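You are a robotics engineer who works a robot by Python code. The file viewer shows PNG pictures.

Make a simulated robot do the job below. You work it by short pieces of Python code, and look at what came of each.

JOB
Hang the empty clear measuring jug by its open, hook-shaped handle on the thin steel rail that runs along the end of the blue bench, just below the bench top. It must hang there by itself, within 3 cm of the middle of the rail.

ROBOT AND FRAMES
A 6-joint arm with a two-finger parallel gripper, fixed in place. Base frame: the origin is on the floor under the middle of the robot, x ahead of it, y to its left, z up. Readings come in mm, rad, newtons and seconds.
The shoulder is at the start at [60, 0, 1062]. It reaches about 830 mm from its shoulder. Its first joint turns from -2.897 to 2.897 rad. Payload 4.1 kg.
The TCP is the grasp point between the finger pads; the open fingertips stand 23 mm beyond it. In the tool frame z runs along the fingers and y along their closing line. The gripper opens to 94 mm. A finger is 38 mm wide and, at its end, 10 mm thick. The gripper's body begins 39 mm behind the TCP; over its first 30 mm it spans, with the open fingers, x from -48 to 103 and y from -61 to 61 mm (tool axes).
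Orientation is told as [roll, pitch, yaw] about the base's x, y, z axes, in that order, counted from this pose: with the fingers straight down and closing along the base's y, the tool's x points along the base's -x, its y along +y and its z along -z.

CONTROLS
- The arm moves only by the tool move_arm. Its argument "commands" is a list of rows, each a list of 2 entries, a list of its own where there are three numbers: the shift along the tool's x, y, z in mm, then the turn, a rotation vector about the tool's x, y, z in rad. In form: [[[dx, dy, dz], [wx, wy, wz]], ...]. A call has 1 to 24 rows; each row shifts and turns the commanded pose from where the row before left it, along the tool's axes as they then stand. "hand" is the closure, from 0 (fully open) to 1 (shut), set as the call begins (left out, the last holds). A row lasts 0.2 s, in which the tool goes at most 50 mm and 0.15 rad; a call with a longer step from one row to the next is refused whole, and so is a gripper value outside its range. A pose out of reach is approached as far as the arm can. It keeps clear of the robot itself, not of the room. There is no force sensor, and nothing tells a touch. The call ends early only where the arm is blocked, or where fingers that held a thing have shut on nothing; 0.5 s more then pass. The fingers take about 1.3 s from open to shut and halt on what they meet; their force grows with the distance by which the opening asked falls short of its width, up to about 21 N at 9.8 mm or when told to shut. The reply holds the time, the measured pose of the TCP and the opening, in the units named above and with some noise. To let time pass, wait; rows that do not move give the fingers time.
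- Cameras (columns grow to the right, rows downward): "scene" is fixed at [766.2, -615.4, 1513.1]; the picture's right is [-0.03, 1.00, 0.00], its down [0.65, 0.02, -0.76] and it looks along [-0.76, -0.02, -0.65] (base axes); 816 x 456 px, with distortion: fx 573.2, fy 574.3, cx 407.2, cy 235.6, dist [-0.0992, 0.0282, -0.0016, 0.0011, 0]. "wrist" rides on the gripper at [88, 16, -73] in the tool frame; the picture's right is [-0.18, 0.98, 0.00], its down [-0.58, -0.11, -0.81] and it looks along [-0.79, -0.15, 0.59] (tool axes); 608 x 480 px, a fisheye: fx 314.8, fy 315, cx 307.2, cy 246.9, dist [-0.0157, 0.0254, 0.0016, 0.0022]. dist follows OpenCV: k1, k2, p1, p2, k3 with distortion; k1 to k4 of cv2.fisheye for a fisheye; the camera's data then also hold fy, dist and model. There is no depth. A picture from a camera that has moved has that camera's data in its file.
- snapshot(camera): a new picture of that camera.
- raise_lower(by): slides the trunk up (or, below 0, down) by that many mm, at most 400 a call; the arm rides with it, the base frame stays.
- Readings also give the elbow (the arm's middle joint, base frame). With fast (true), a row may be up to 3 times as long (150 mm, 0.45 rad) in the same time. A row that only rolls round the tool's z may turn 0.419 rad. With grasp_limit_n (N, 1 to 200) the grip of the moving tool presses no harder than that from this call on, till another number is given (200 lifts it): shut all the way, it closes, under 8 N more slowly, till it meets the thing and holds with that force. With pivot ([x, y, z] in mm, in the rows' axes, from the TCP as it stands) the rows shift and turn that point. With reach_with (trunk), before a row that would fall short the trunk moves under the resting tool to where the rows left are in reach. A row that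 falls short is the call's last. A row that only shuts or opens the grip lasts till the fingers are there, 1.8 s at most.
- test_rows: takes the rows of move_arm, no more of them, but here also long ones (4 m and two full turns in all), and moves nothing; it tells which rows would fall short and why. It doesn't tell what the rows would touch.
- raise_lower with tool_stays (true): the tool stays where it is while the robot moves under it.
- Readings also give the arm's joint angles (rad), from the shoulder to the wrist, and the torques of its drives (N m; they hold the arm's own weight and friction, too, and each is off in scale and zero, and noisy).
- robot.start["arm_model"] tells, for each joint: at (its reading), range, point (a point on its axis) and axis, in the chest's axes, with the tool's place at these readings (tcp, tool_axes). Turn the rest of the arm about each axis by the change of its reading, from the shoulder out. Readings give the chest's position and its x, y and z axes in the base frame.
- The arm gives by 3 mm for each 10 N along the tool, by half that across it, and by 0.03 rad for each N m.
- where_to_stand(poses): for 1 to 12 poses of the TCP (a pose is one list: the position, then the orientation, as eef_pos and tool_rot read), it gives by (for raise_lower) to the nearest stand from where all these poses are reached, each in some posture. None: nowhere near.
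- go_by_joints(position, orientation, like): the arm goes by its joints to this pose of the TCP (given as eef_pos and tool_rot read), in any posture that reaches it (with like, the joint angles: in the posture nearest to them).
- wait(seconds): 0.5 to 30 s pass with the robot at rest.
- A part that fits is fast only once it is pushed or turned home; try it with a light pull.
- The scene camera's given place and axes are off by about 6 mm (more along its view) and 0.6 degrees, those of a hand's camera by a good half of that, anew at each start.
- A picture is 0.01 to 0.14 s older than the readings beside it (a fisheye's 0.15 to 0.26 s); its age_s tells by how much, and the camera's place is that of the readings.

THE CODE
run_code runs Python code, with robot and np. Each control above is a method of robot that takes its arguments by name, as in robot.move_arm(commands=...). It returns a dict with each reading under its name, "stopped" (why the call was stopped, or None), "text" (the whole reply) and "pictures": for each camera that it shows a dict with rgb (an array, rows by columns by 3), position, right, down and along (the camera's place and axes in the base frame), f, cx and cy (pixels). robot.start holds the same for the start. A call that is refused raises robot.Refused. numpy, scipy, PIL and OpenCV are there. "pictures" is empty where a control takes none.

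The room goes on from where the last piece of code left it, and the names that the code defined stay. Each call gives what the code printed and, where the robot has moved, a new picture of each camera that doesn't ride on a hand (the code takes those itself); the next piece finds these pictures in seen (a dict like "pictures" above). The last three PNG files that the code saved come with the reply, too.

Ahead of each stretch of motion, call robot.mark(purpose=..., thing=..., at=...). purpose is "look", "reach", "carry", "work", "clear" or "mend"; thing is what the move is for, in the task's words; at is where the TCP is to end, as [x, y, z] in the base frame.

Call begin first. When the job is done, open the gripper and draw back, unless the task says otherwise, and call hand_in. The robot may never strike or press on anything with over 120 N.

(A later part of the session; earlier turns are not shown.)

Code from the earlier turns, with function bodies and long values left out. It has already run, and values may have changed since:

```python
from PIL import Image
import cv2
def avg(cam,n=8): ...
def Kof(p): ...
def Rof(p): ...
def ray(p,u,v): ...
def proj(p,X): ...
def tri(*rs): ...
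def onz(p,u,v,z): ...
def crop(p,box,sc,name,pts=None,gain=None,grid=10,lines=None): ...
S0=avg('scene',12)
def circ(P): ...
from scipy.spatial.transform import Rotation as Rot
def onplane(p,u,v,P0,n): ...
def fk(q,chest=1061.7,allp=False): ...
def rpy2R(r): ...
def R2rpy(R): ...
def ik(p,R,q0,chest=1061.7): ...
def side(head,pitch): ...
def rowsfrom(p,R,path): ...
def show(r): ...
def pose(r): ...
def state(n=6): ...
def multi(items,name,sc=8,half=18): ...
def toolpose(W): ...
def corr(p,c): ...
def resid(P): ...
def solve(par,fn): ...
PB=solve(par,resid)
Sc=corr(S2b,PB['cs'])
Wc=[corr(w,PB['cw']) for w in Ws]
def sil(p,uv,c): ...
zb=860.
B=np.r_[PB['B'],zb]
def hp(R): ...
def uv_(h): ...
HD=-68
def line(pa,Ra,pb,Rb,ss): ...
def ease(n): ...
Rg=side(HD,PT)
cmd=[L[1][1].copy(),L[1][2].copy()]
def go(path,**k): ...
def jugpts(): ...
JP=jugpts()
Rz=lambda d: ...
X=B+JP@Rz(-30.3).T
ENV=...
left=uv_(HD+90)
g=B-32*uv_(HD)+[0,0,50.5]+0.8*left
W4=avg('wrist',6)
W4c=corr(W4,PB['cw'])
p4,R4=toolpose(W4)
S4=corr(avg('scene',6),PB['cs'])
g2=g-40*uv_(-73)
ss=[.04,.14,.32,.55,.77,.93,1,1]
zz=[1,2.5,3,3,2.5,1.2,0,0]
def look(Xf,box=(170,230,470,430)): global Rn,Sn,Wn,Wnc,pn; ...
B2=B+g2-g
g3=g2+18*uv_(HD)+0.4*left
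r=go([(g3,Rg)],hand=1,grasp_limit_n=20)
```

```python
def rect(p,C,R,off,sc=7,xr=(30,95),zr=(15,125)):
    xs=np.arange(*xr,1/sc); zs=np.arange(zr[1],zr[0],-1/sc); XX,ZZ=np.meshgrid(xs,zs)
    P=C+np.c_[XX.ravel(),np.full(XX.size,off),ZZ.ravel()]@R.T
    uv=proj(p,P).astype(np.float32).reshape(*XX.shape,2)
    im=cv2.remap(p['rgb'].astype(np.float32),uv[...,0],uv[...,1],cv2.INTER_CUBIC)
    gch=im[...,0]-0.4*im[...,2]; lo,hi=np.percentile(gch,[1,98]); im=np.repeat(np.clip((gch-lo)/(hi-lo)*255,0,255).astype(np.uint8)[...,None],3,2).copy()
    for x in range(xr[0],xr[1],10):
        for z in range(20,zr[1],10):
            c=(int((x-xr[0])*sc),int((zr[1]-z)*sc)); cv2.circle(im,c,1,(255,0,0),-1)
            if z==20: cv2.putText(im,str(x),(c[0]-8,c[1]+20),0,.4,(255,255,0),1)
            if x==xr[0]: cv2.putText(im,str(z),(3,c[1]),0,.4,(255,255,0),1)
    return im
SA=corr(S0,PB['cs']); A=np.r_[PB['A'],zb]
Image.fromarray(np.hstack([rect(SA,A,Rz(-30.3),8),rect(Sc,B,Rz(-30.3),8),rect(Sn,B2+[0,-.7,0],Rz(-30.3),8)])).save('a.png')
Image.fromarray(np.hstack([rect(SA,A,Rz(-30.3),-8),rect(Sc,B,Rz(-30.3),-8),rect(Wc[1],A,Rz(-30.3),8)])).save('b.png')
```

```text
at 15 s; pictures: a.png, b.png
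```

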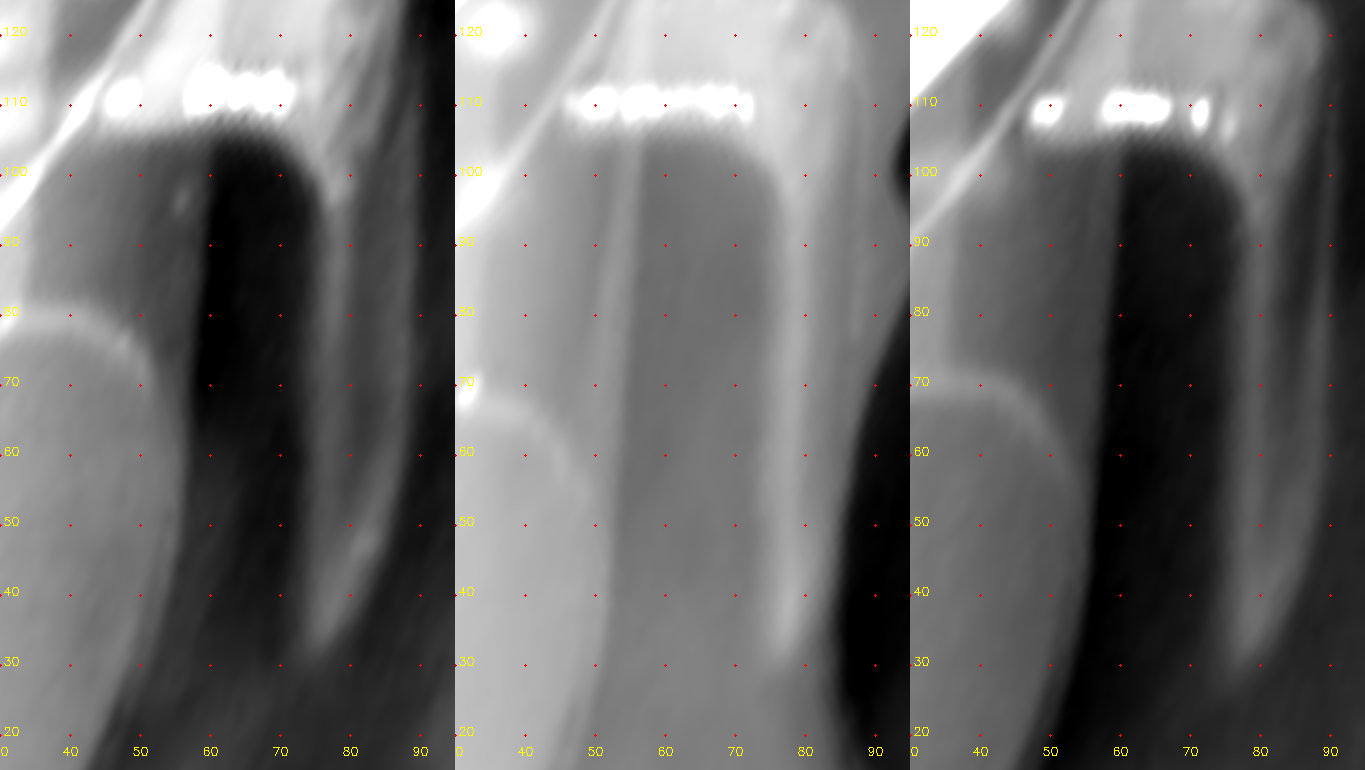

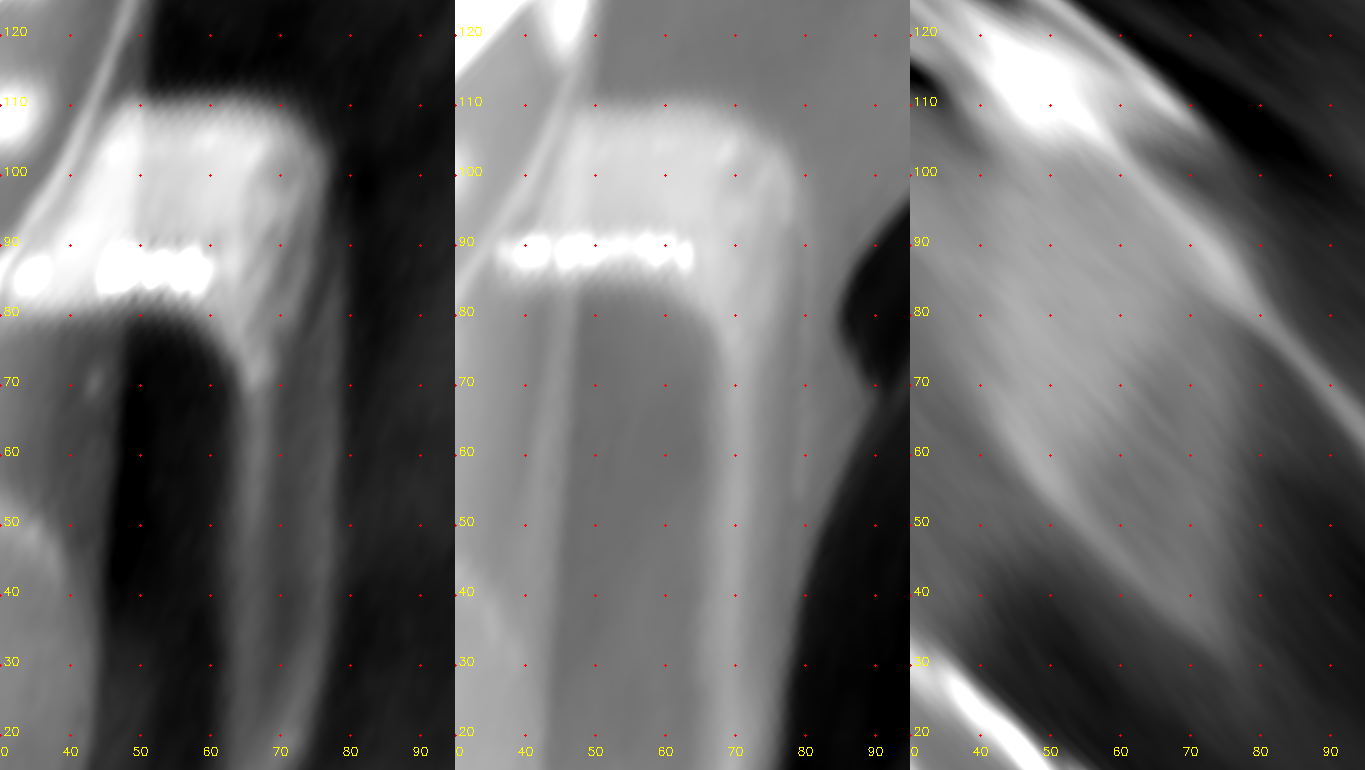

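```python
Bj=B2+[0,-.5,0]; Rj=Rz(-30.3)
pT=Rj.T@(g3-Bj); RT=Rj.T@Rg      # commanded tool pose in the jug's frame
def tool(C,R): return C+R@pT,R@RT
def jug(): R=cmd[1]@RT.T; return cmd[0]-R@pT,R
JP=np.vstack([JP[:90],[[x,y,z] for x,z in [(48,106.5),(56,106.5),(64,106.5),(73,102),(77.5,92),(77,70),(76,48),(75.5,30)] for y in(-7.5,7.5)]])
RAIL=np.array([139.6,-724.5,801.2]); C1=np.array([RAIL[0]-59.5,RAIL[1],895])
path=[]
ss=[0,.03,.09,.18,.29,.41,.53,.65,.76,.86,.94,.985,1,1]; zz=[5,14,23,30,34,35,35,35,35,35,35,35,35,35]
for s,z in zip(ss,zz):
    C=Bj+(C1-Bj)*s; C[2]=zb+z; path.append(tool(C,Rz(-30.3*(1-s))))
q=np.array(r['joint angles'])
for p,R in path: q,e=ik(p,R,q,951.5); print(p.round(),q,round(e,1))
def hung(th,rx,rz):
    R=Rot.from_rotvec([0,-np.radians(th),0]).as_matrix(); return RAIL-R@[rx,0,rz],R
for th in (0,20,40,55): p,R=tool(*hung(th,66,94)); q,e=ik(p,R,q,771.5); print(th,p.round(),q,round(e,1))
t=robot.test_rows(commands=rowsfrom(*cmd,path))['text']; print(t)
if t.startswith('every'):
    robot.mark(purpose='carry',thing='clear measuring jug',at=[float(x) for x in tool(*hung(54,66,94))[0].round()])
    r=go(path)
    look(lambda:np.vstack([jug()[0]+JP@jug()[1].T,ENV]),box=(250,160,550,360))
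```

```text
[ 279. -773.  916.] [ 1.324  1.201  0.     0.766 -0.447 -0.32  -2.729] 0.0
[ 272. -772.  924.] [ 1.337  1.169  0.     0.8   -0.526 -0.335 -2.657] 0.0
[ 260. -768.  934.] [ 1.365  1.126  0.     0.854 -0.654 -0.374 -2.546] 0.0
[ 241. -763.  940.] [ 1.406  1.083  0.     0.916 -0.803 -0.442 -2.423] 0.0
[ 218. -756.  944.] [ 1.458  1.049  0.     0.968 -0.944 -0.53  -2.316] 0.0
[ 193. -749.  946.] [ 1.514  1.03   0.     1.001 -1.067 -0.629 -2.232] 0.0
[ 168. -742.  946.] [ 1.571  1.024  0.     1.012 -1.172 -0.728 -2.166] 0.0
[ 142. -735.  946.] [ 1.627  1.029  0.     1.003 -1.267 -0.827 -2.108] 0.0
[ 120. -728.  946.] [ 1.677  1.042  0.     0.978 -1.346 -0.917 -2.06 ] 0.0
[  99. -723.  946.] [ 1.721  1.062  0.     0.94  -1.411 -1.    -2.018] 0.0
[  82. -718.  946.] [ 1.755  1.084  0.     0.899 -1.46  -1.067 -1.984] 0.0
[  73. -715.  946.] [ 1.774  1.099  0.     0.87  -1.486 -1.104 -1.965] 0.0
[  70. -715.  946.] [ 1.78   1.104  0.     0.86  -1.494 -1.117 -1.958] 0.0
[  70. -715.  946.] [ 1.78   1.104  0.     0.86  -1.494 -1.117 -1.958] 0.0
0 [  63. -715.  758.] [ 1.79   1.123  0.     0.848 -1.495 -1.127 -1.964] 0.0
20 [  83. -715.  734.] [ 1.756  1.237  0.     0.854 -1.166 -1.256 -1.984] 0.0
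40 [ 109. -715.  719.] [ 1.684  1.35   0.     0.824 -0.846 -1.376 -1.943] 0.0
55 [ 131. -715.  714.] [ 1.608  1.427  0.     0.778 -0.599 -1.444 -1.881] 0.0
every row is in reach
{'stopped': None, 't': 17.7, 'eef_pos': [69.9, -714.9, 944.7], 'tool_rot': [-0.002, 1.461, 2.48], 'gripper_width': 87.5, 'joint angles': [1.78, 1.103, 0.0, 0.86, -1.497, -1.114, -1.957], 'joint torques': [-0.89, -23.32, 0.06, -8.58, 1.21, -0.56, -0.04], 'chest position': [-0.3, -0.3, 951.5]}
[  69.793 -714.648  945.878] [-37.95   6.34  -0.01] [  69.504 -714.557  945.5  ]
at 18 s; pictures: scene, a.png, b.png
```

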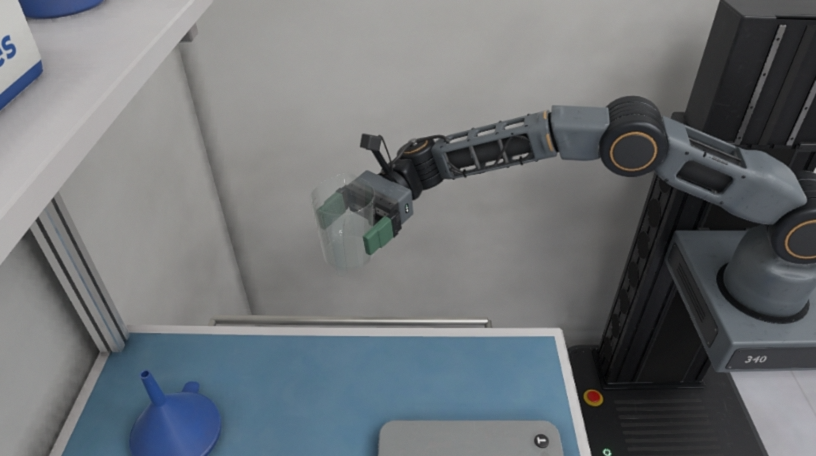

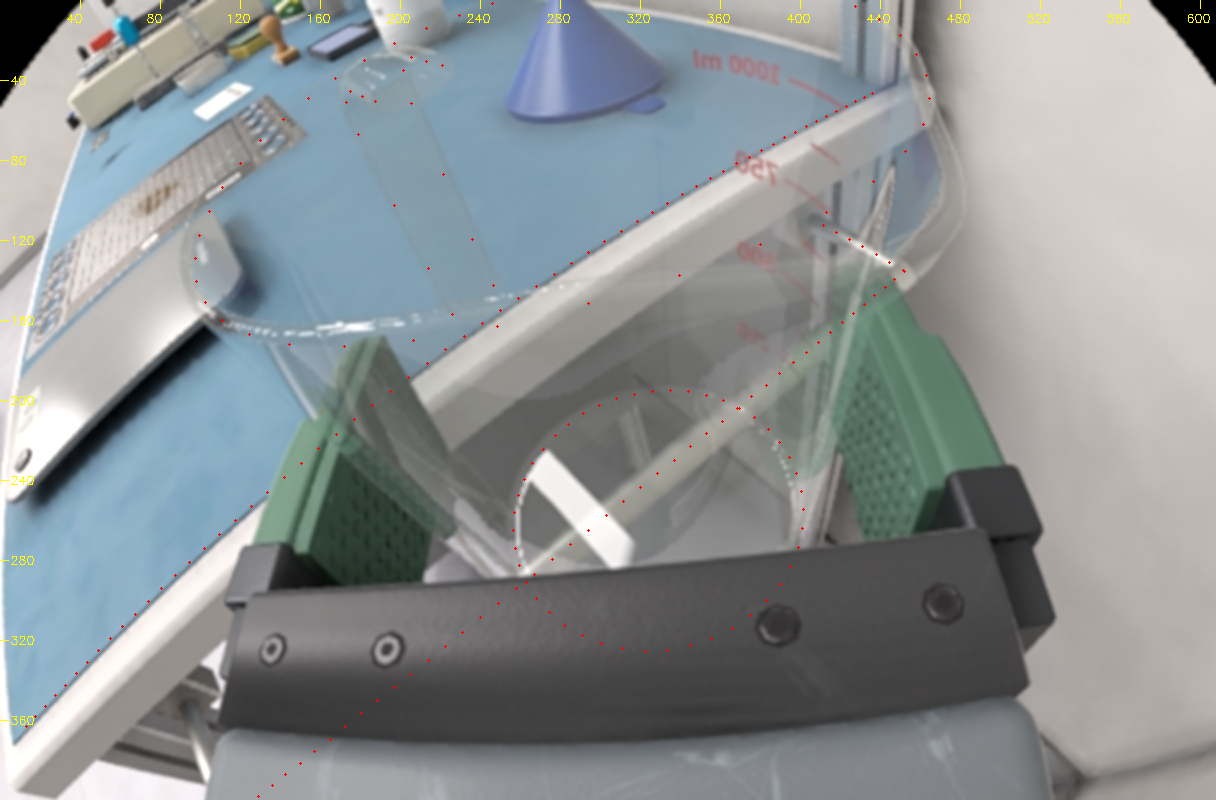

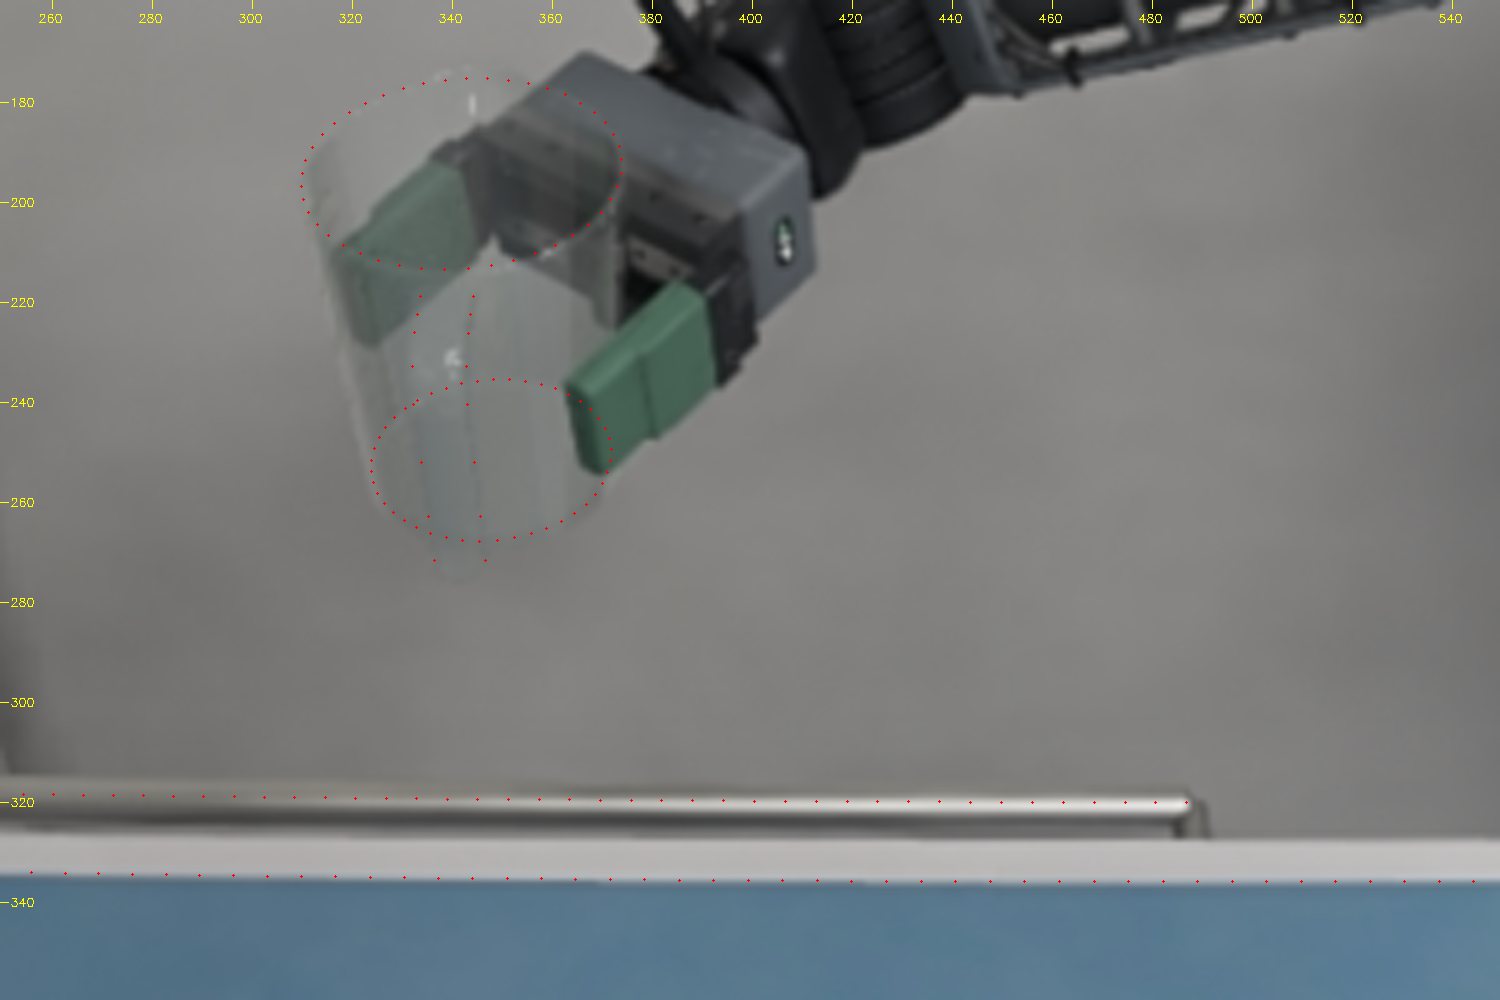

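```python
W5=Wn
r=robot.raise_lower(by=-180); show(r); cmd[0]=cmd[0]+[0,0,-180]
look(lambda:np.vstack([jug()[0]+JP@jug()[1].T,ENV]),box=(250,200,550,400))
print(jug())
```

```text
{'stopped': None, 't': 20.3, 'eef_pos': [69.6, -714.8, 765.4], 'tool_rot': [-0.002, 1.461, 2.48], 'gripper_width': 87.5, 'joint angles': [1.782, 1.103, 0.0, 0.86, -1.499, -1.114, -1.955], 'joint torques': [-0.85, -23.45, 0.1, -8.41, 1.3, -0.57, -0.1], 'chest position': [-0.7, -0.6, 771.9]}
[  68.594 -714.938  764.911] [-37.84   6.32  -0.04] [  69.504 -714.557  765.5  ]
(array([  80.1, -724.5,  715. ]), array([[ 1.,  0., -0.],
       [ 0.,  1.,  0.],
       [-0.,  0.,  1.]]))
at 20 s; pictures: scene, a.png, b.png
```

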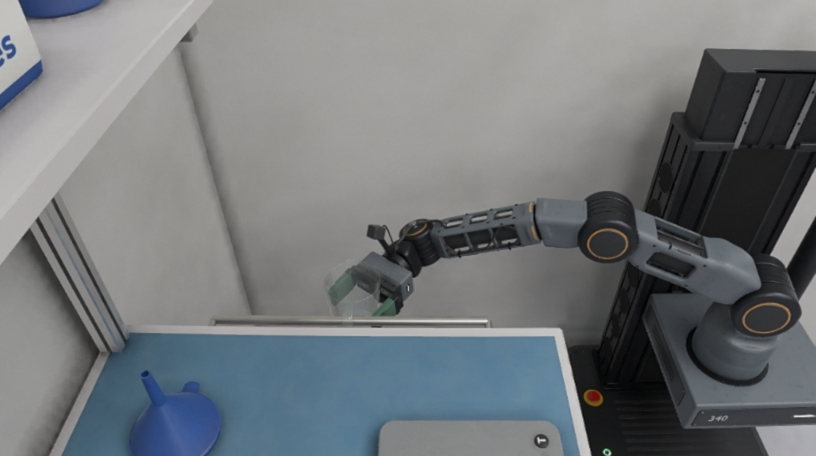

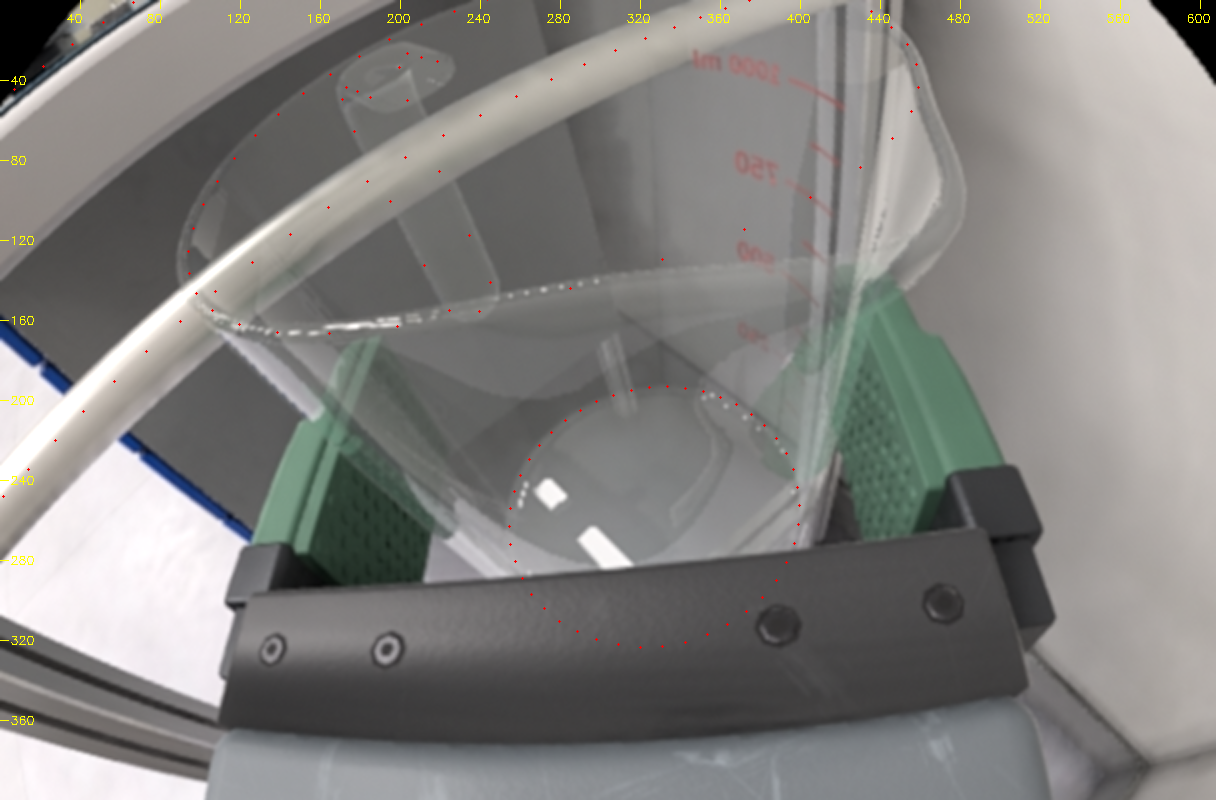

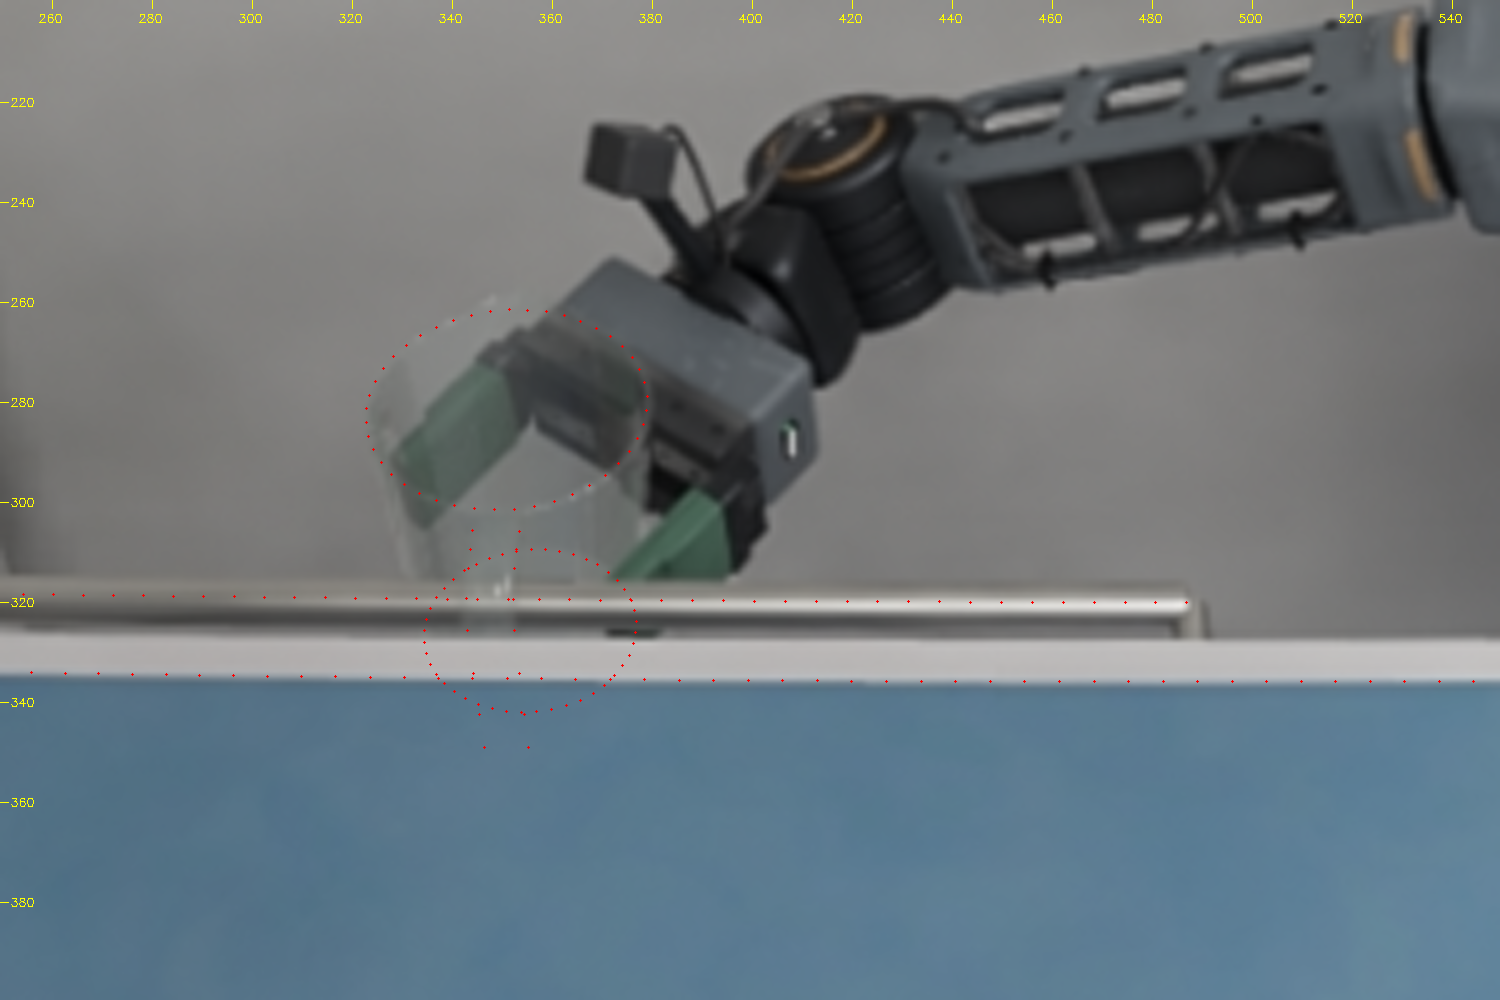

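```python
path=[]
for s in list(ease(11))+[1]:
    path.append(tool(*hung(54*s,59.5+6.3*s**1.5,86.2+7.8*s)))
t=robot.test_rows(commands=rowsfrom(*cmd,path))['text']; print(t)
W6=Wn
if t.startswith('every'):
    r=go(path)
    look(lambda:np.vstack([jug()[0]+JP@jug()[1].T,ENV]),box=(250,200,550,400))
    crop(Wn,(120,0,320,170),6,'c.png',gain=.5,grid=20)
```

```text
every row is in reach
{'stopped': None, 't': 22.8, 'eef_pos': [130.1, -715.4, 712.6], 'tool_rot': [-2.436, 0.71, 0.079], 'gripper_width': 87.5, 'joint angles': [1.614, 1.436, 0.0, 0.759, -0.616, -1.435, -1.883], 'joint torques': [-0.75, -23.86, 0.09, -7.91, 0.81, -0.98, -0.03], 'chest position': [-0.8, -0.6, 771.8]}
[ 130.258 -716.934  712.979] [-47.99 -35.26 -29.51] [ 129.888 -714.557  713.826]
at 23 s; pictures: scene, a.png, b.png, c.png
```

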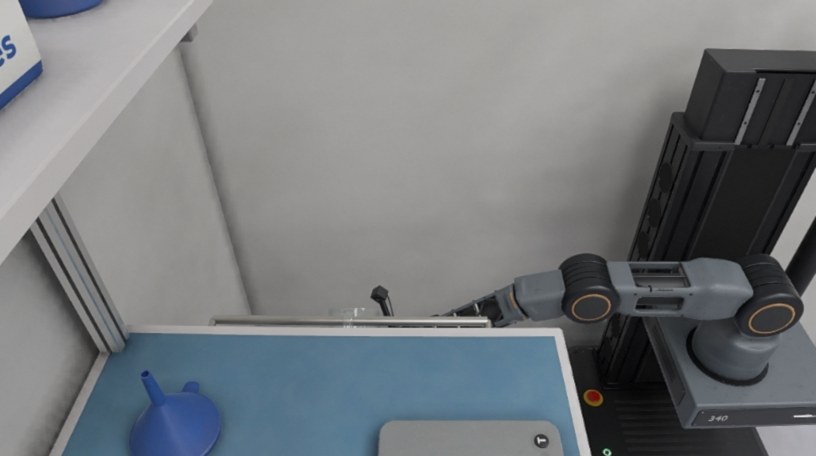

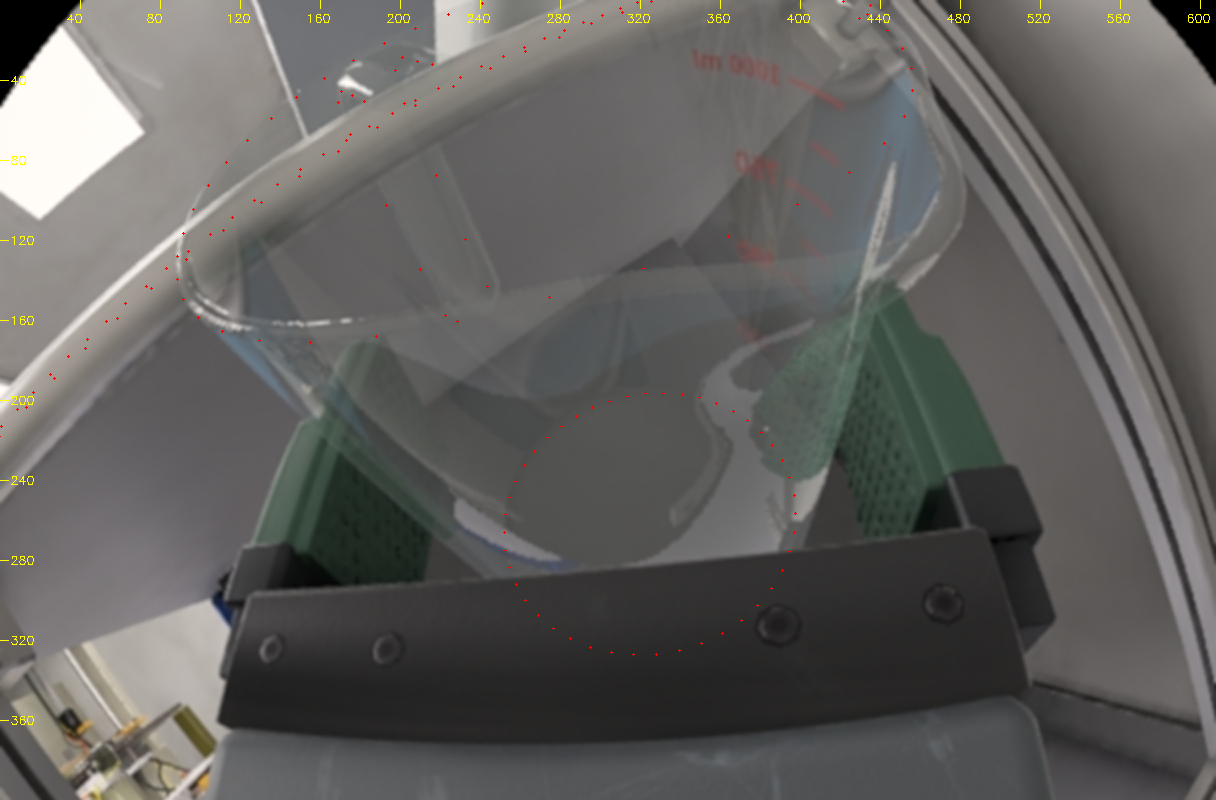

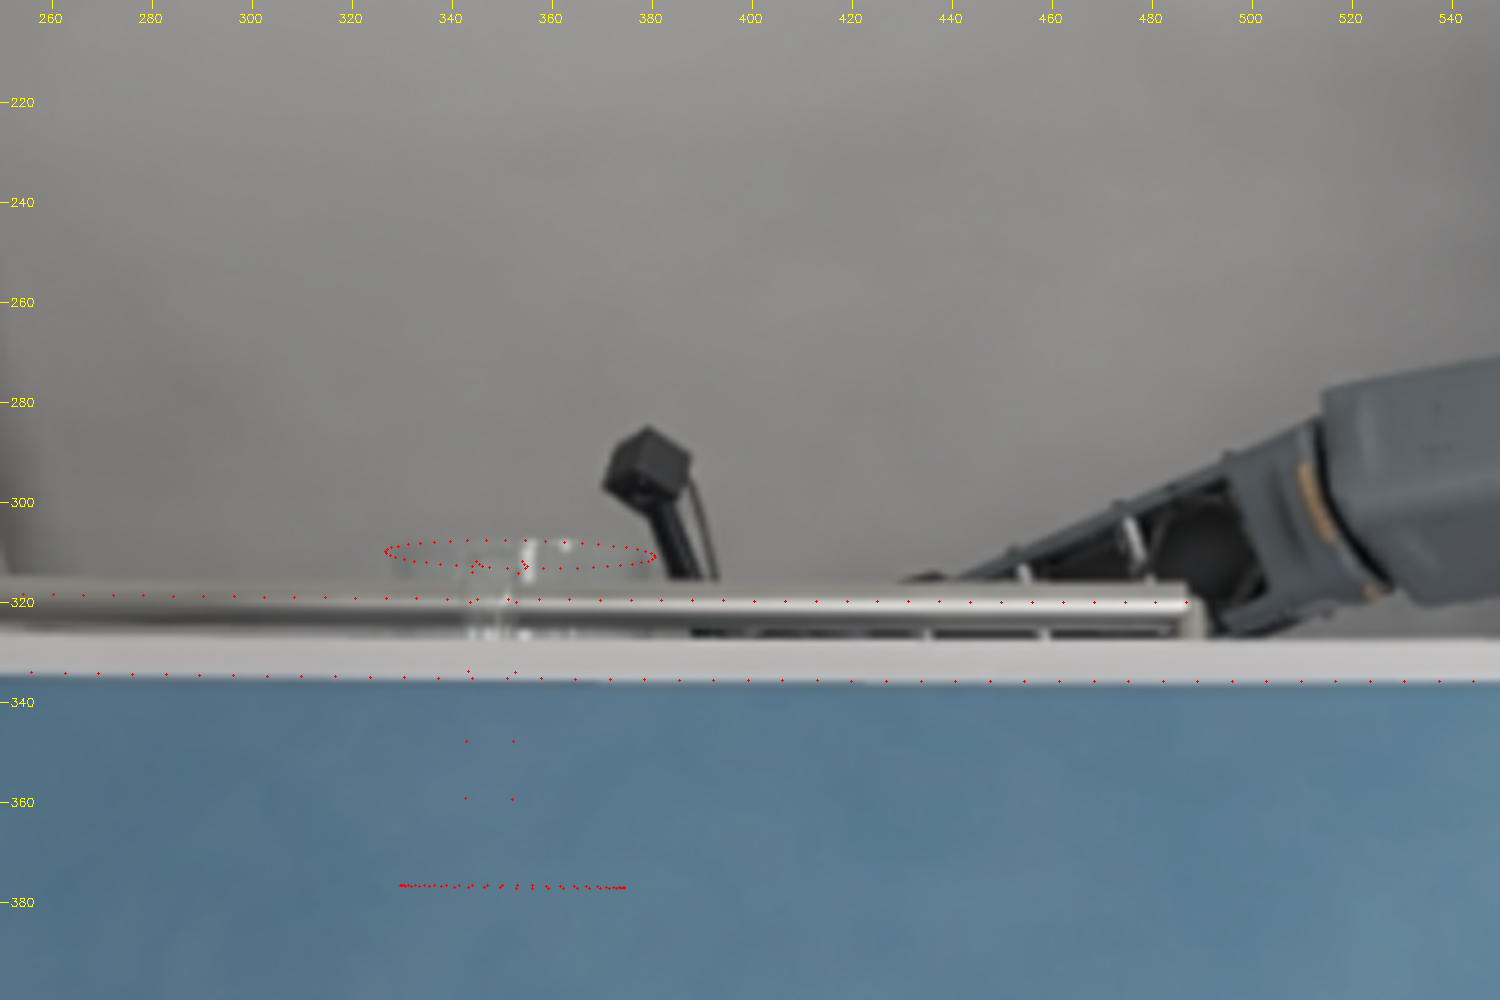

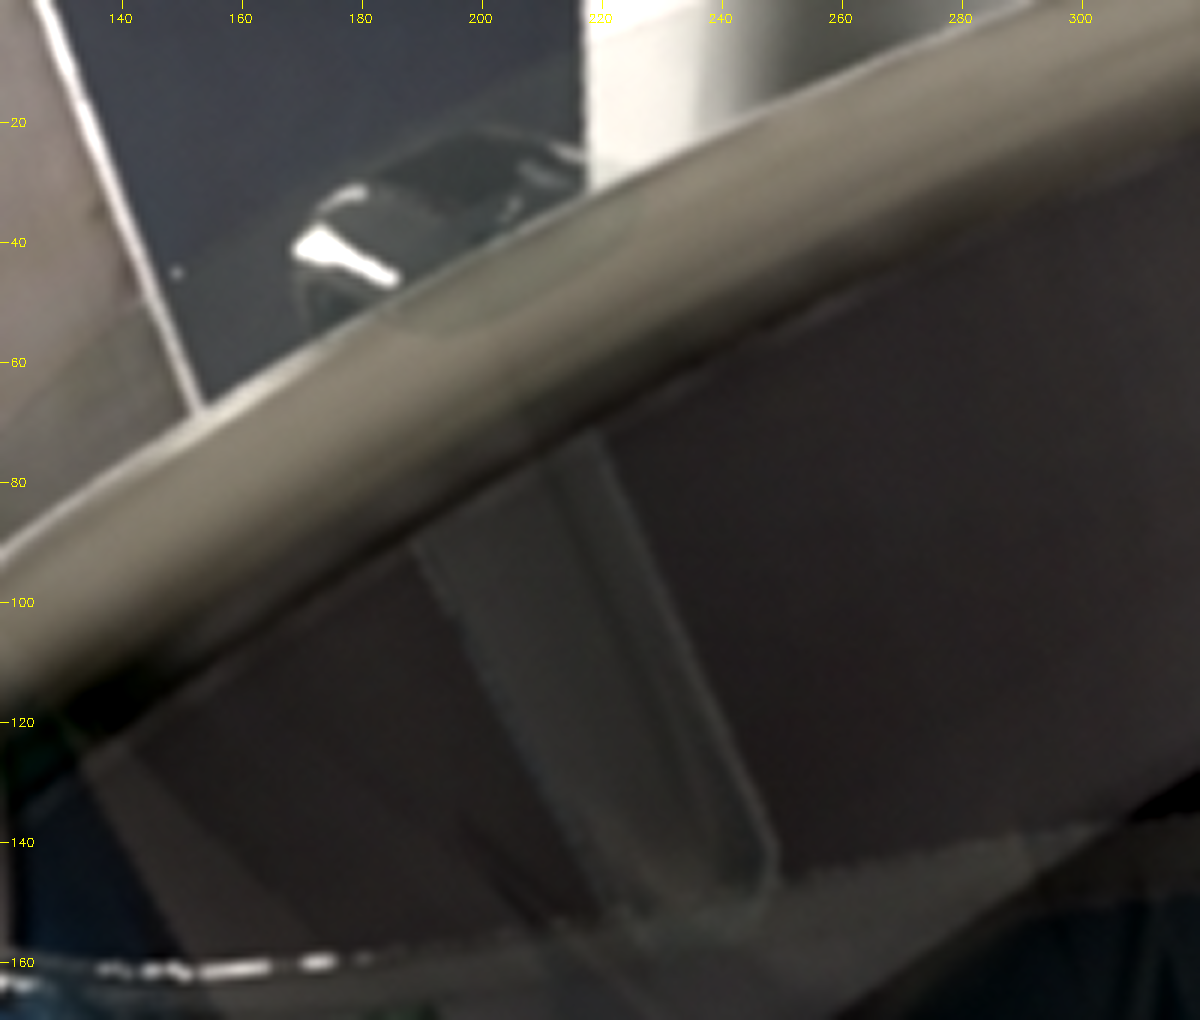

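```python
out=cmd[0]-85*cmd[1][:,2]
robot.mark(purpose='clear',thing='clear measuring jug',at=[float(x) for x in out.round()])
W7=Wn
r=go([tuple(cmd)],hand=0)
XH=jug()[0]+JP@jug()[1].T
look(lambda:XH,box=(250,200,550,400))
```

```text
{'stopped': None, 't': 23.6, 'eef_pos': [130.1, -715.4, 712.5], 'tool_rot': [-2.438, 0.707, 0.078], 'gripper_width': 94.0, 'joint angles': [1.614, 1.438, 0.0, 0.756, -0.614, -1.435, -1.881], 'joint torques': [-0.72, -23.85, 0.05, -7.31, 0.63, -0.82, -0.07], 'chest position': [-0.7, -0.5, 771.9]}
[ 130.733 -717.72   712.385] [-47.87 -35.23 -29.56] [ 129.888 -714.557  713.826]
at 25 s; pictures: scene, a.png, b.png
```

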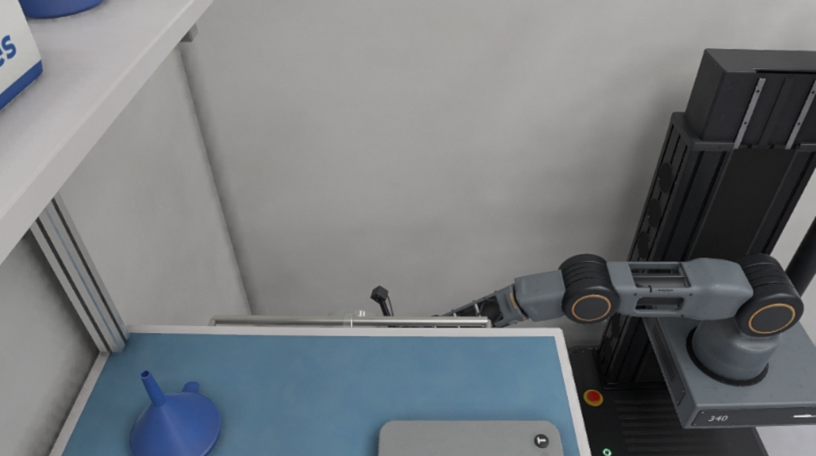

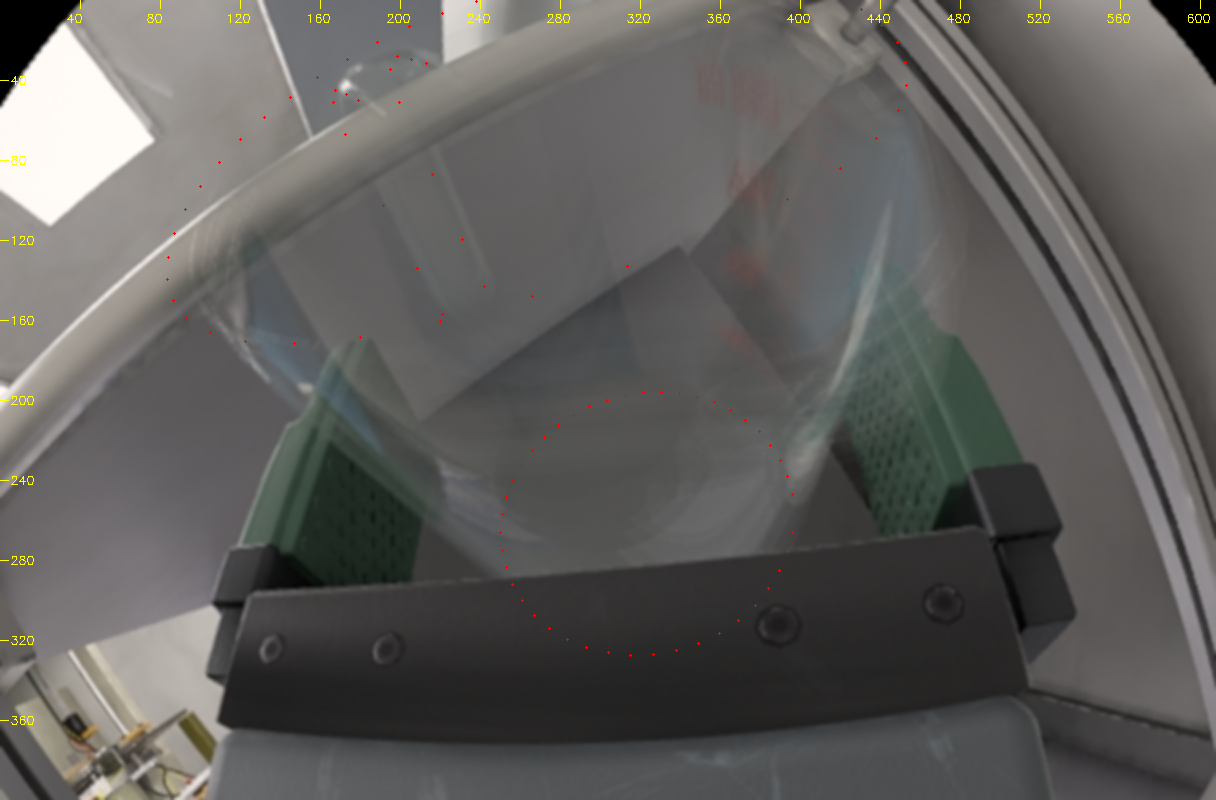

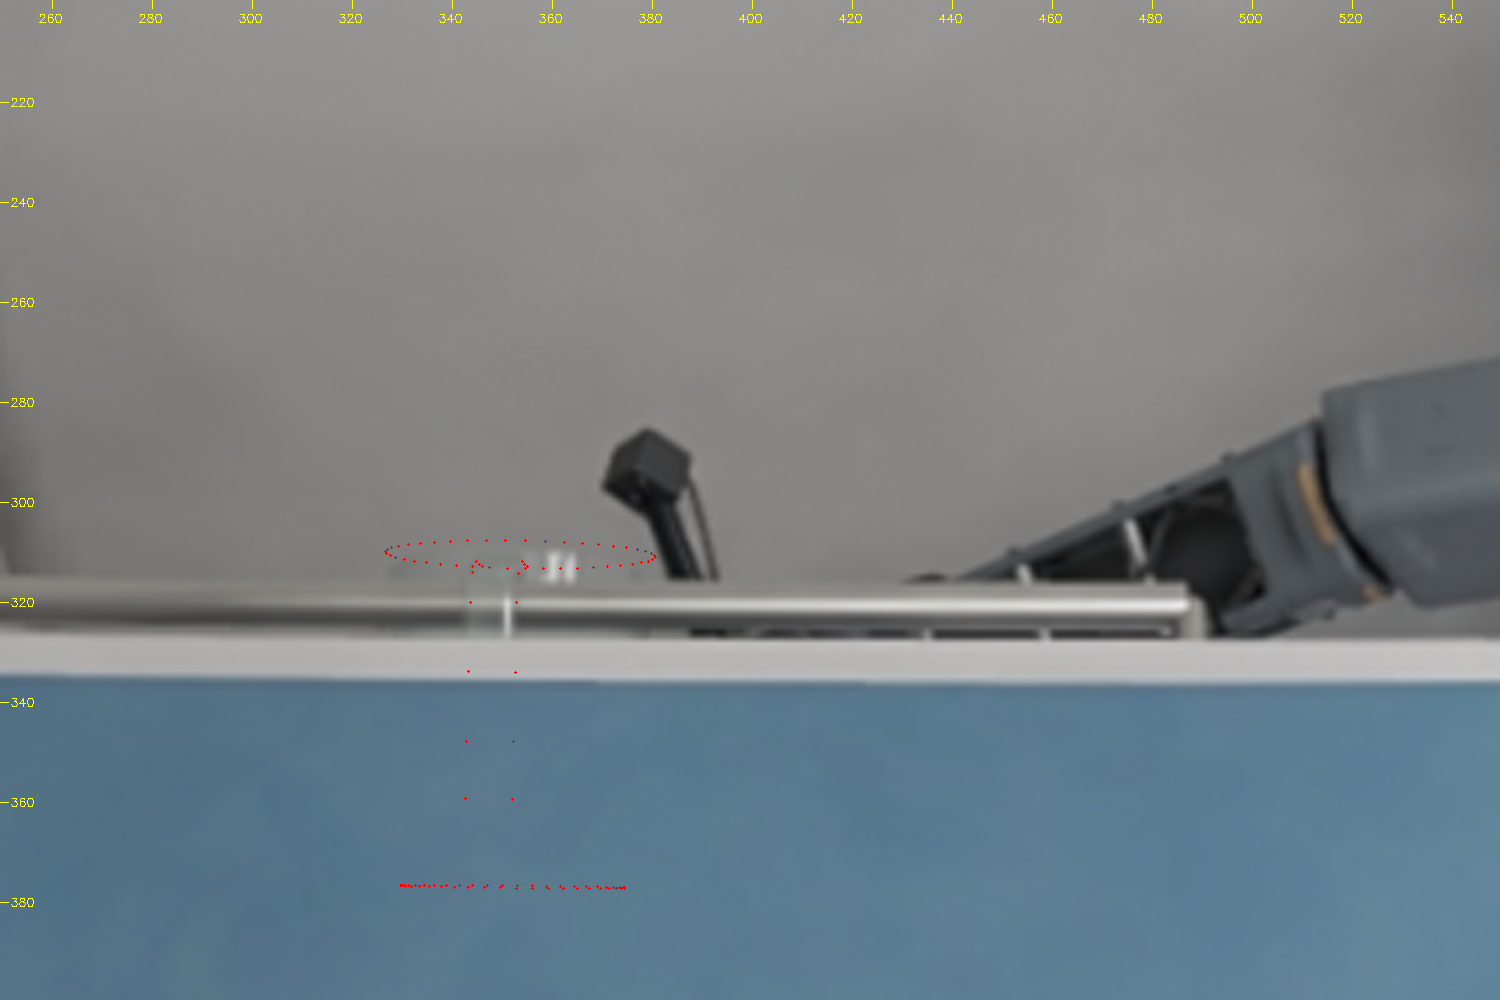

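```python
out=cmd[0]-120*cmd[1][:,2]
robot.mark(purpose='clear',thing='clear measuring jug',at=[float(x) for x in out.round()])
path=line(cmd[0],cmd[1],out,cmd[1],np.array([3,8,15,24,36,52,72,92,108,117,120,120])/120)
t=robot.test_rows(commands=rowsfrom(*cmd,path))['text']; print(t)
if t.startswith('every'):
    r=go(path)
    r=robot.wait(seconds=3)
    look(lambda:XH,box=(190,250,510,370))
```

```text
every row is in reach
{'stopped': None, 't': 27.2, 'eef_pos': [62.8, -640.9, 643.3], 'tool_rot': [-2.436, 0.707, 0.078], 'gripper_width': 94.0, 'joint angles': [1.742, 1.391, 0.0, 1.119, -0.709, -1.74, -2.002], 'joint torques': [-0.66, -21.77, 0.07, -6.23, 0.51, -0.93, -0.05], 'chest position': [-0.8, -0.5, 771.8]}
[  63.584 -643.011  644.898] [-48.05 -35.39 -29.55] [  64.238 -641.576  644.806]
at 30 s; pictures: scene, a.png, b.png
```

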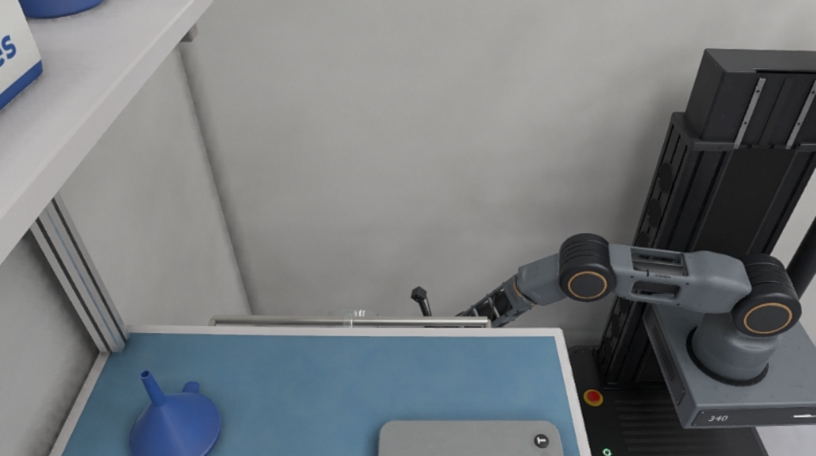

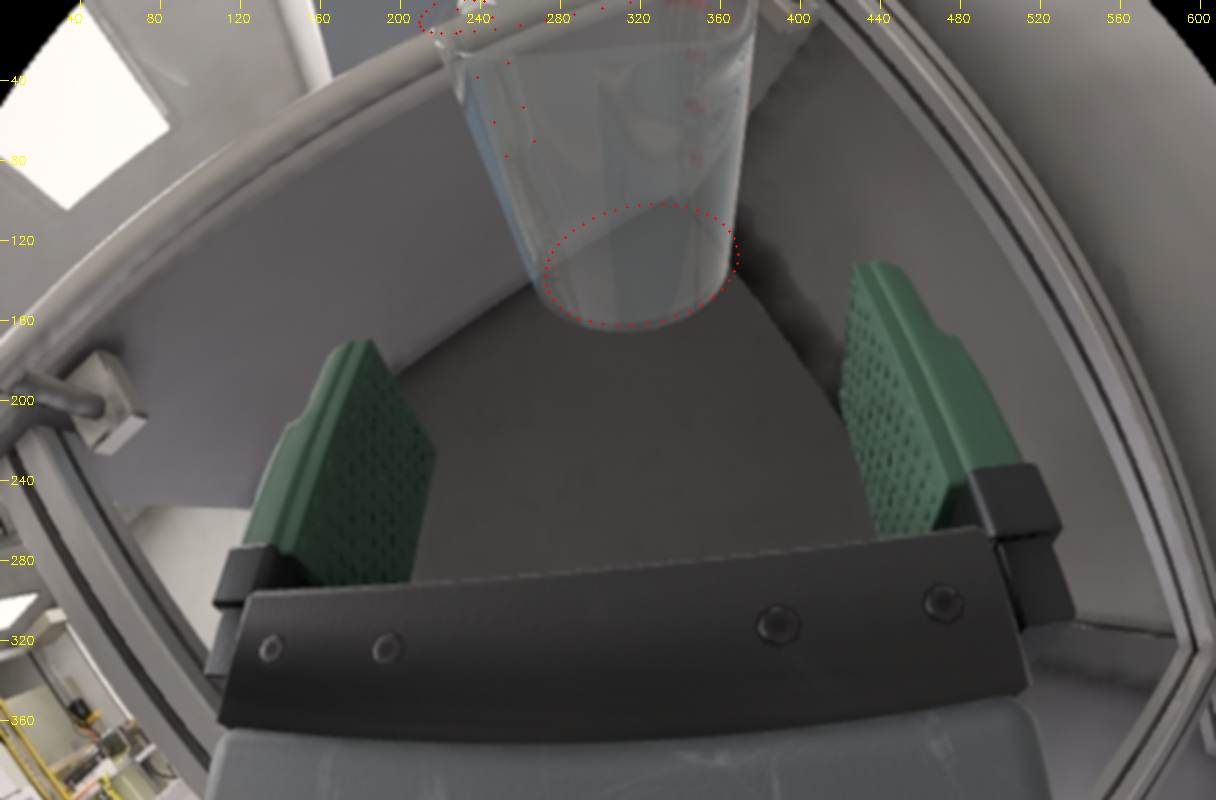

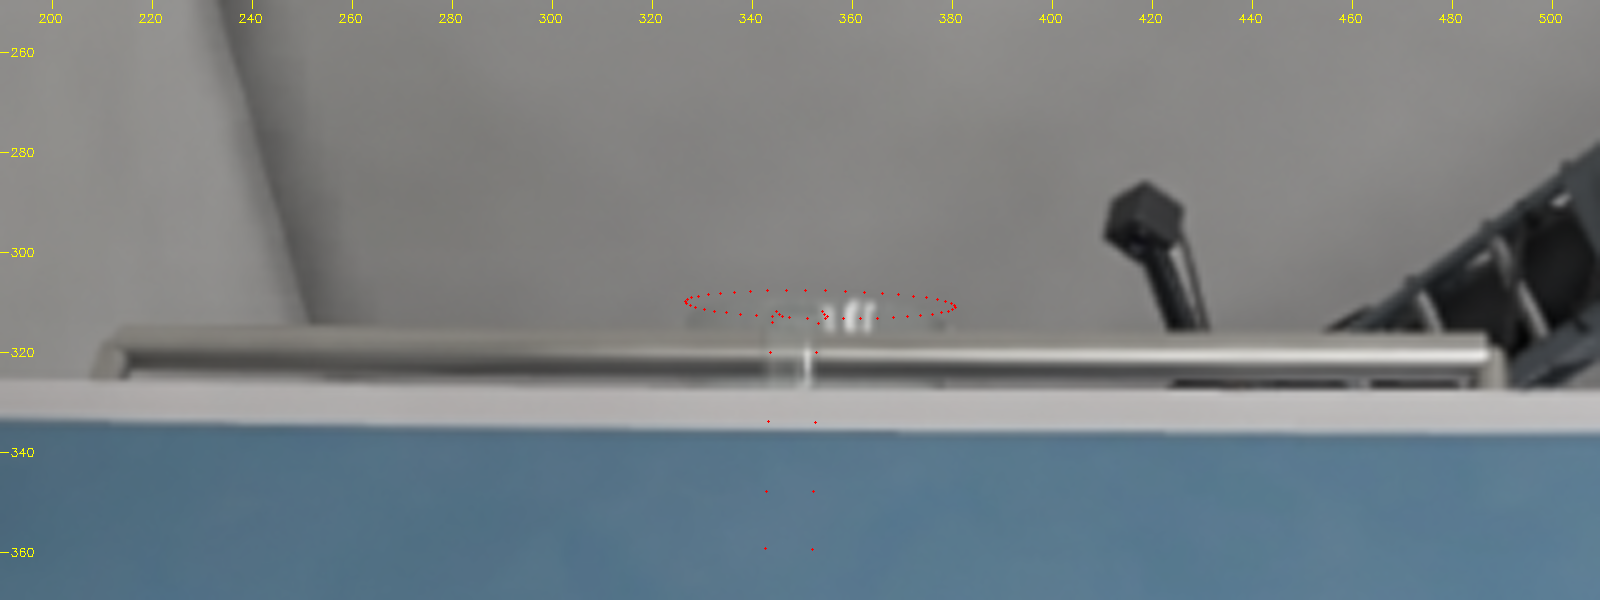

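```python
ys=[onz(Sn,u_,v_,801.2)[1] for u_,v_ in ((212,318.5),(487.5,320),(347.5,319.5))]; print('offset from middle',ys[2]-(ys[0]+ys[1])/2)
Wa=Wn; robot.wait(seconds=3); Wb=avg('wrist',6); Sb=avg('scene',6)
Image.fromarray(np.hstack([Wb['rgb'],np.clip(np.abs(Wb['rgb']-Wa['rgb'])*6,0,255)]).astype(np.uint8)).save('a.png')
Image.fromarray(np.clip(np.abs(Sb['rgb']-S0['rgb'])*5,0,255).astype(np.uint8)).save('b.png')
```

```text
offset from middle -1.194993863753325
at 33 s; pictures: scene, a.png, b.png
```

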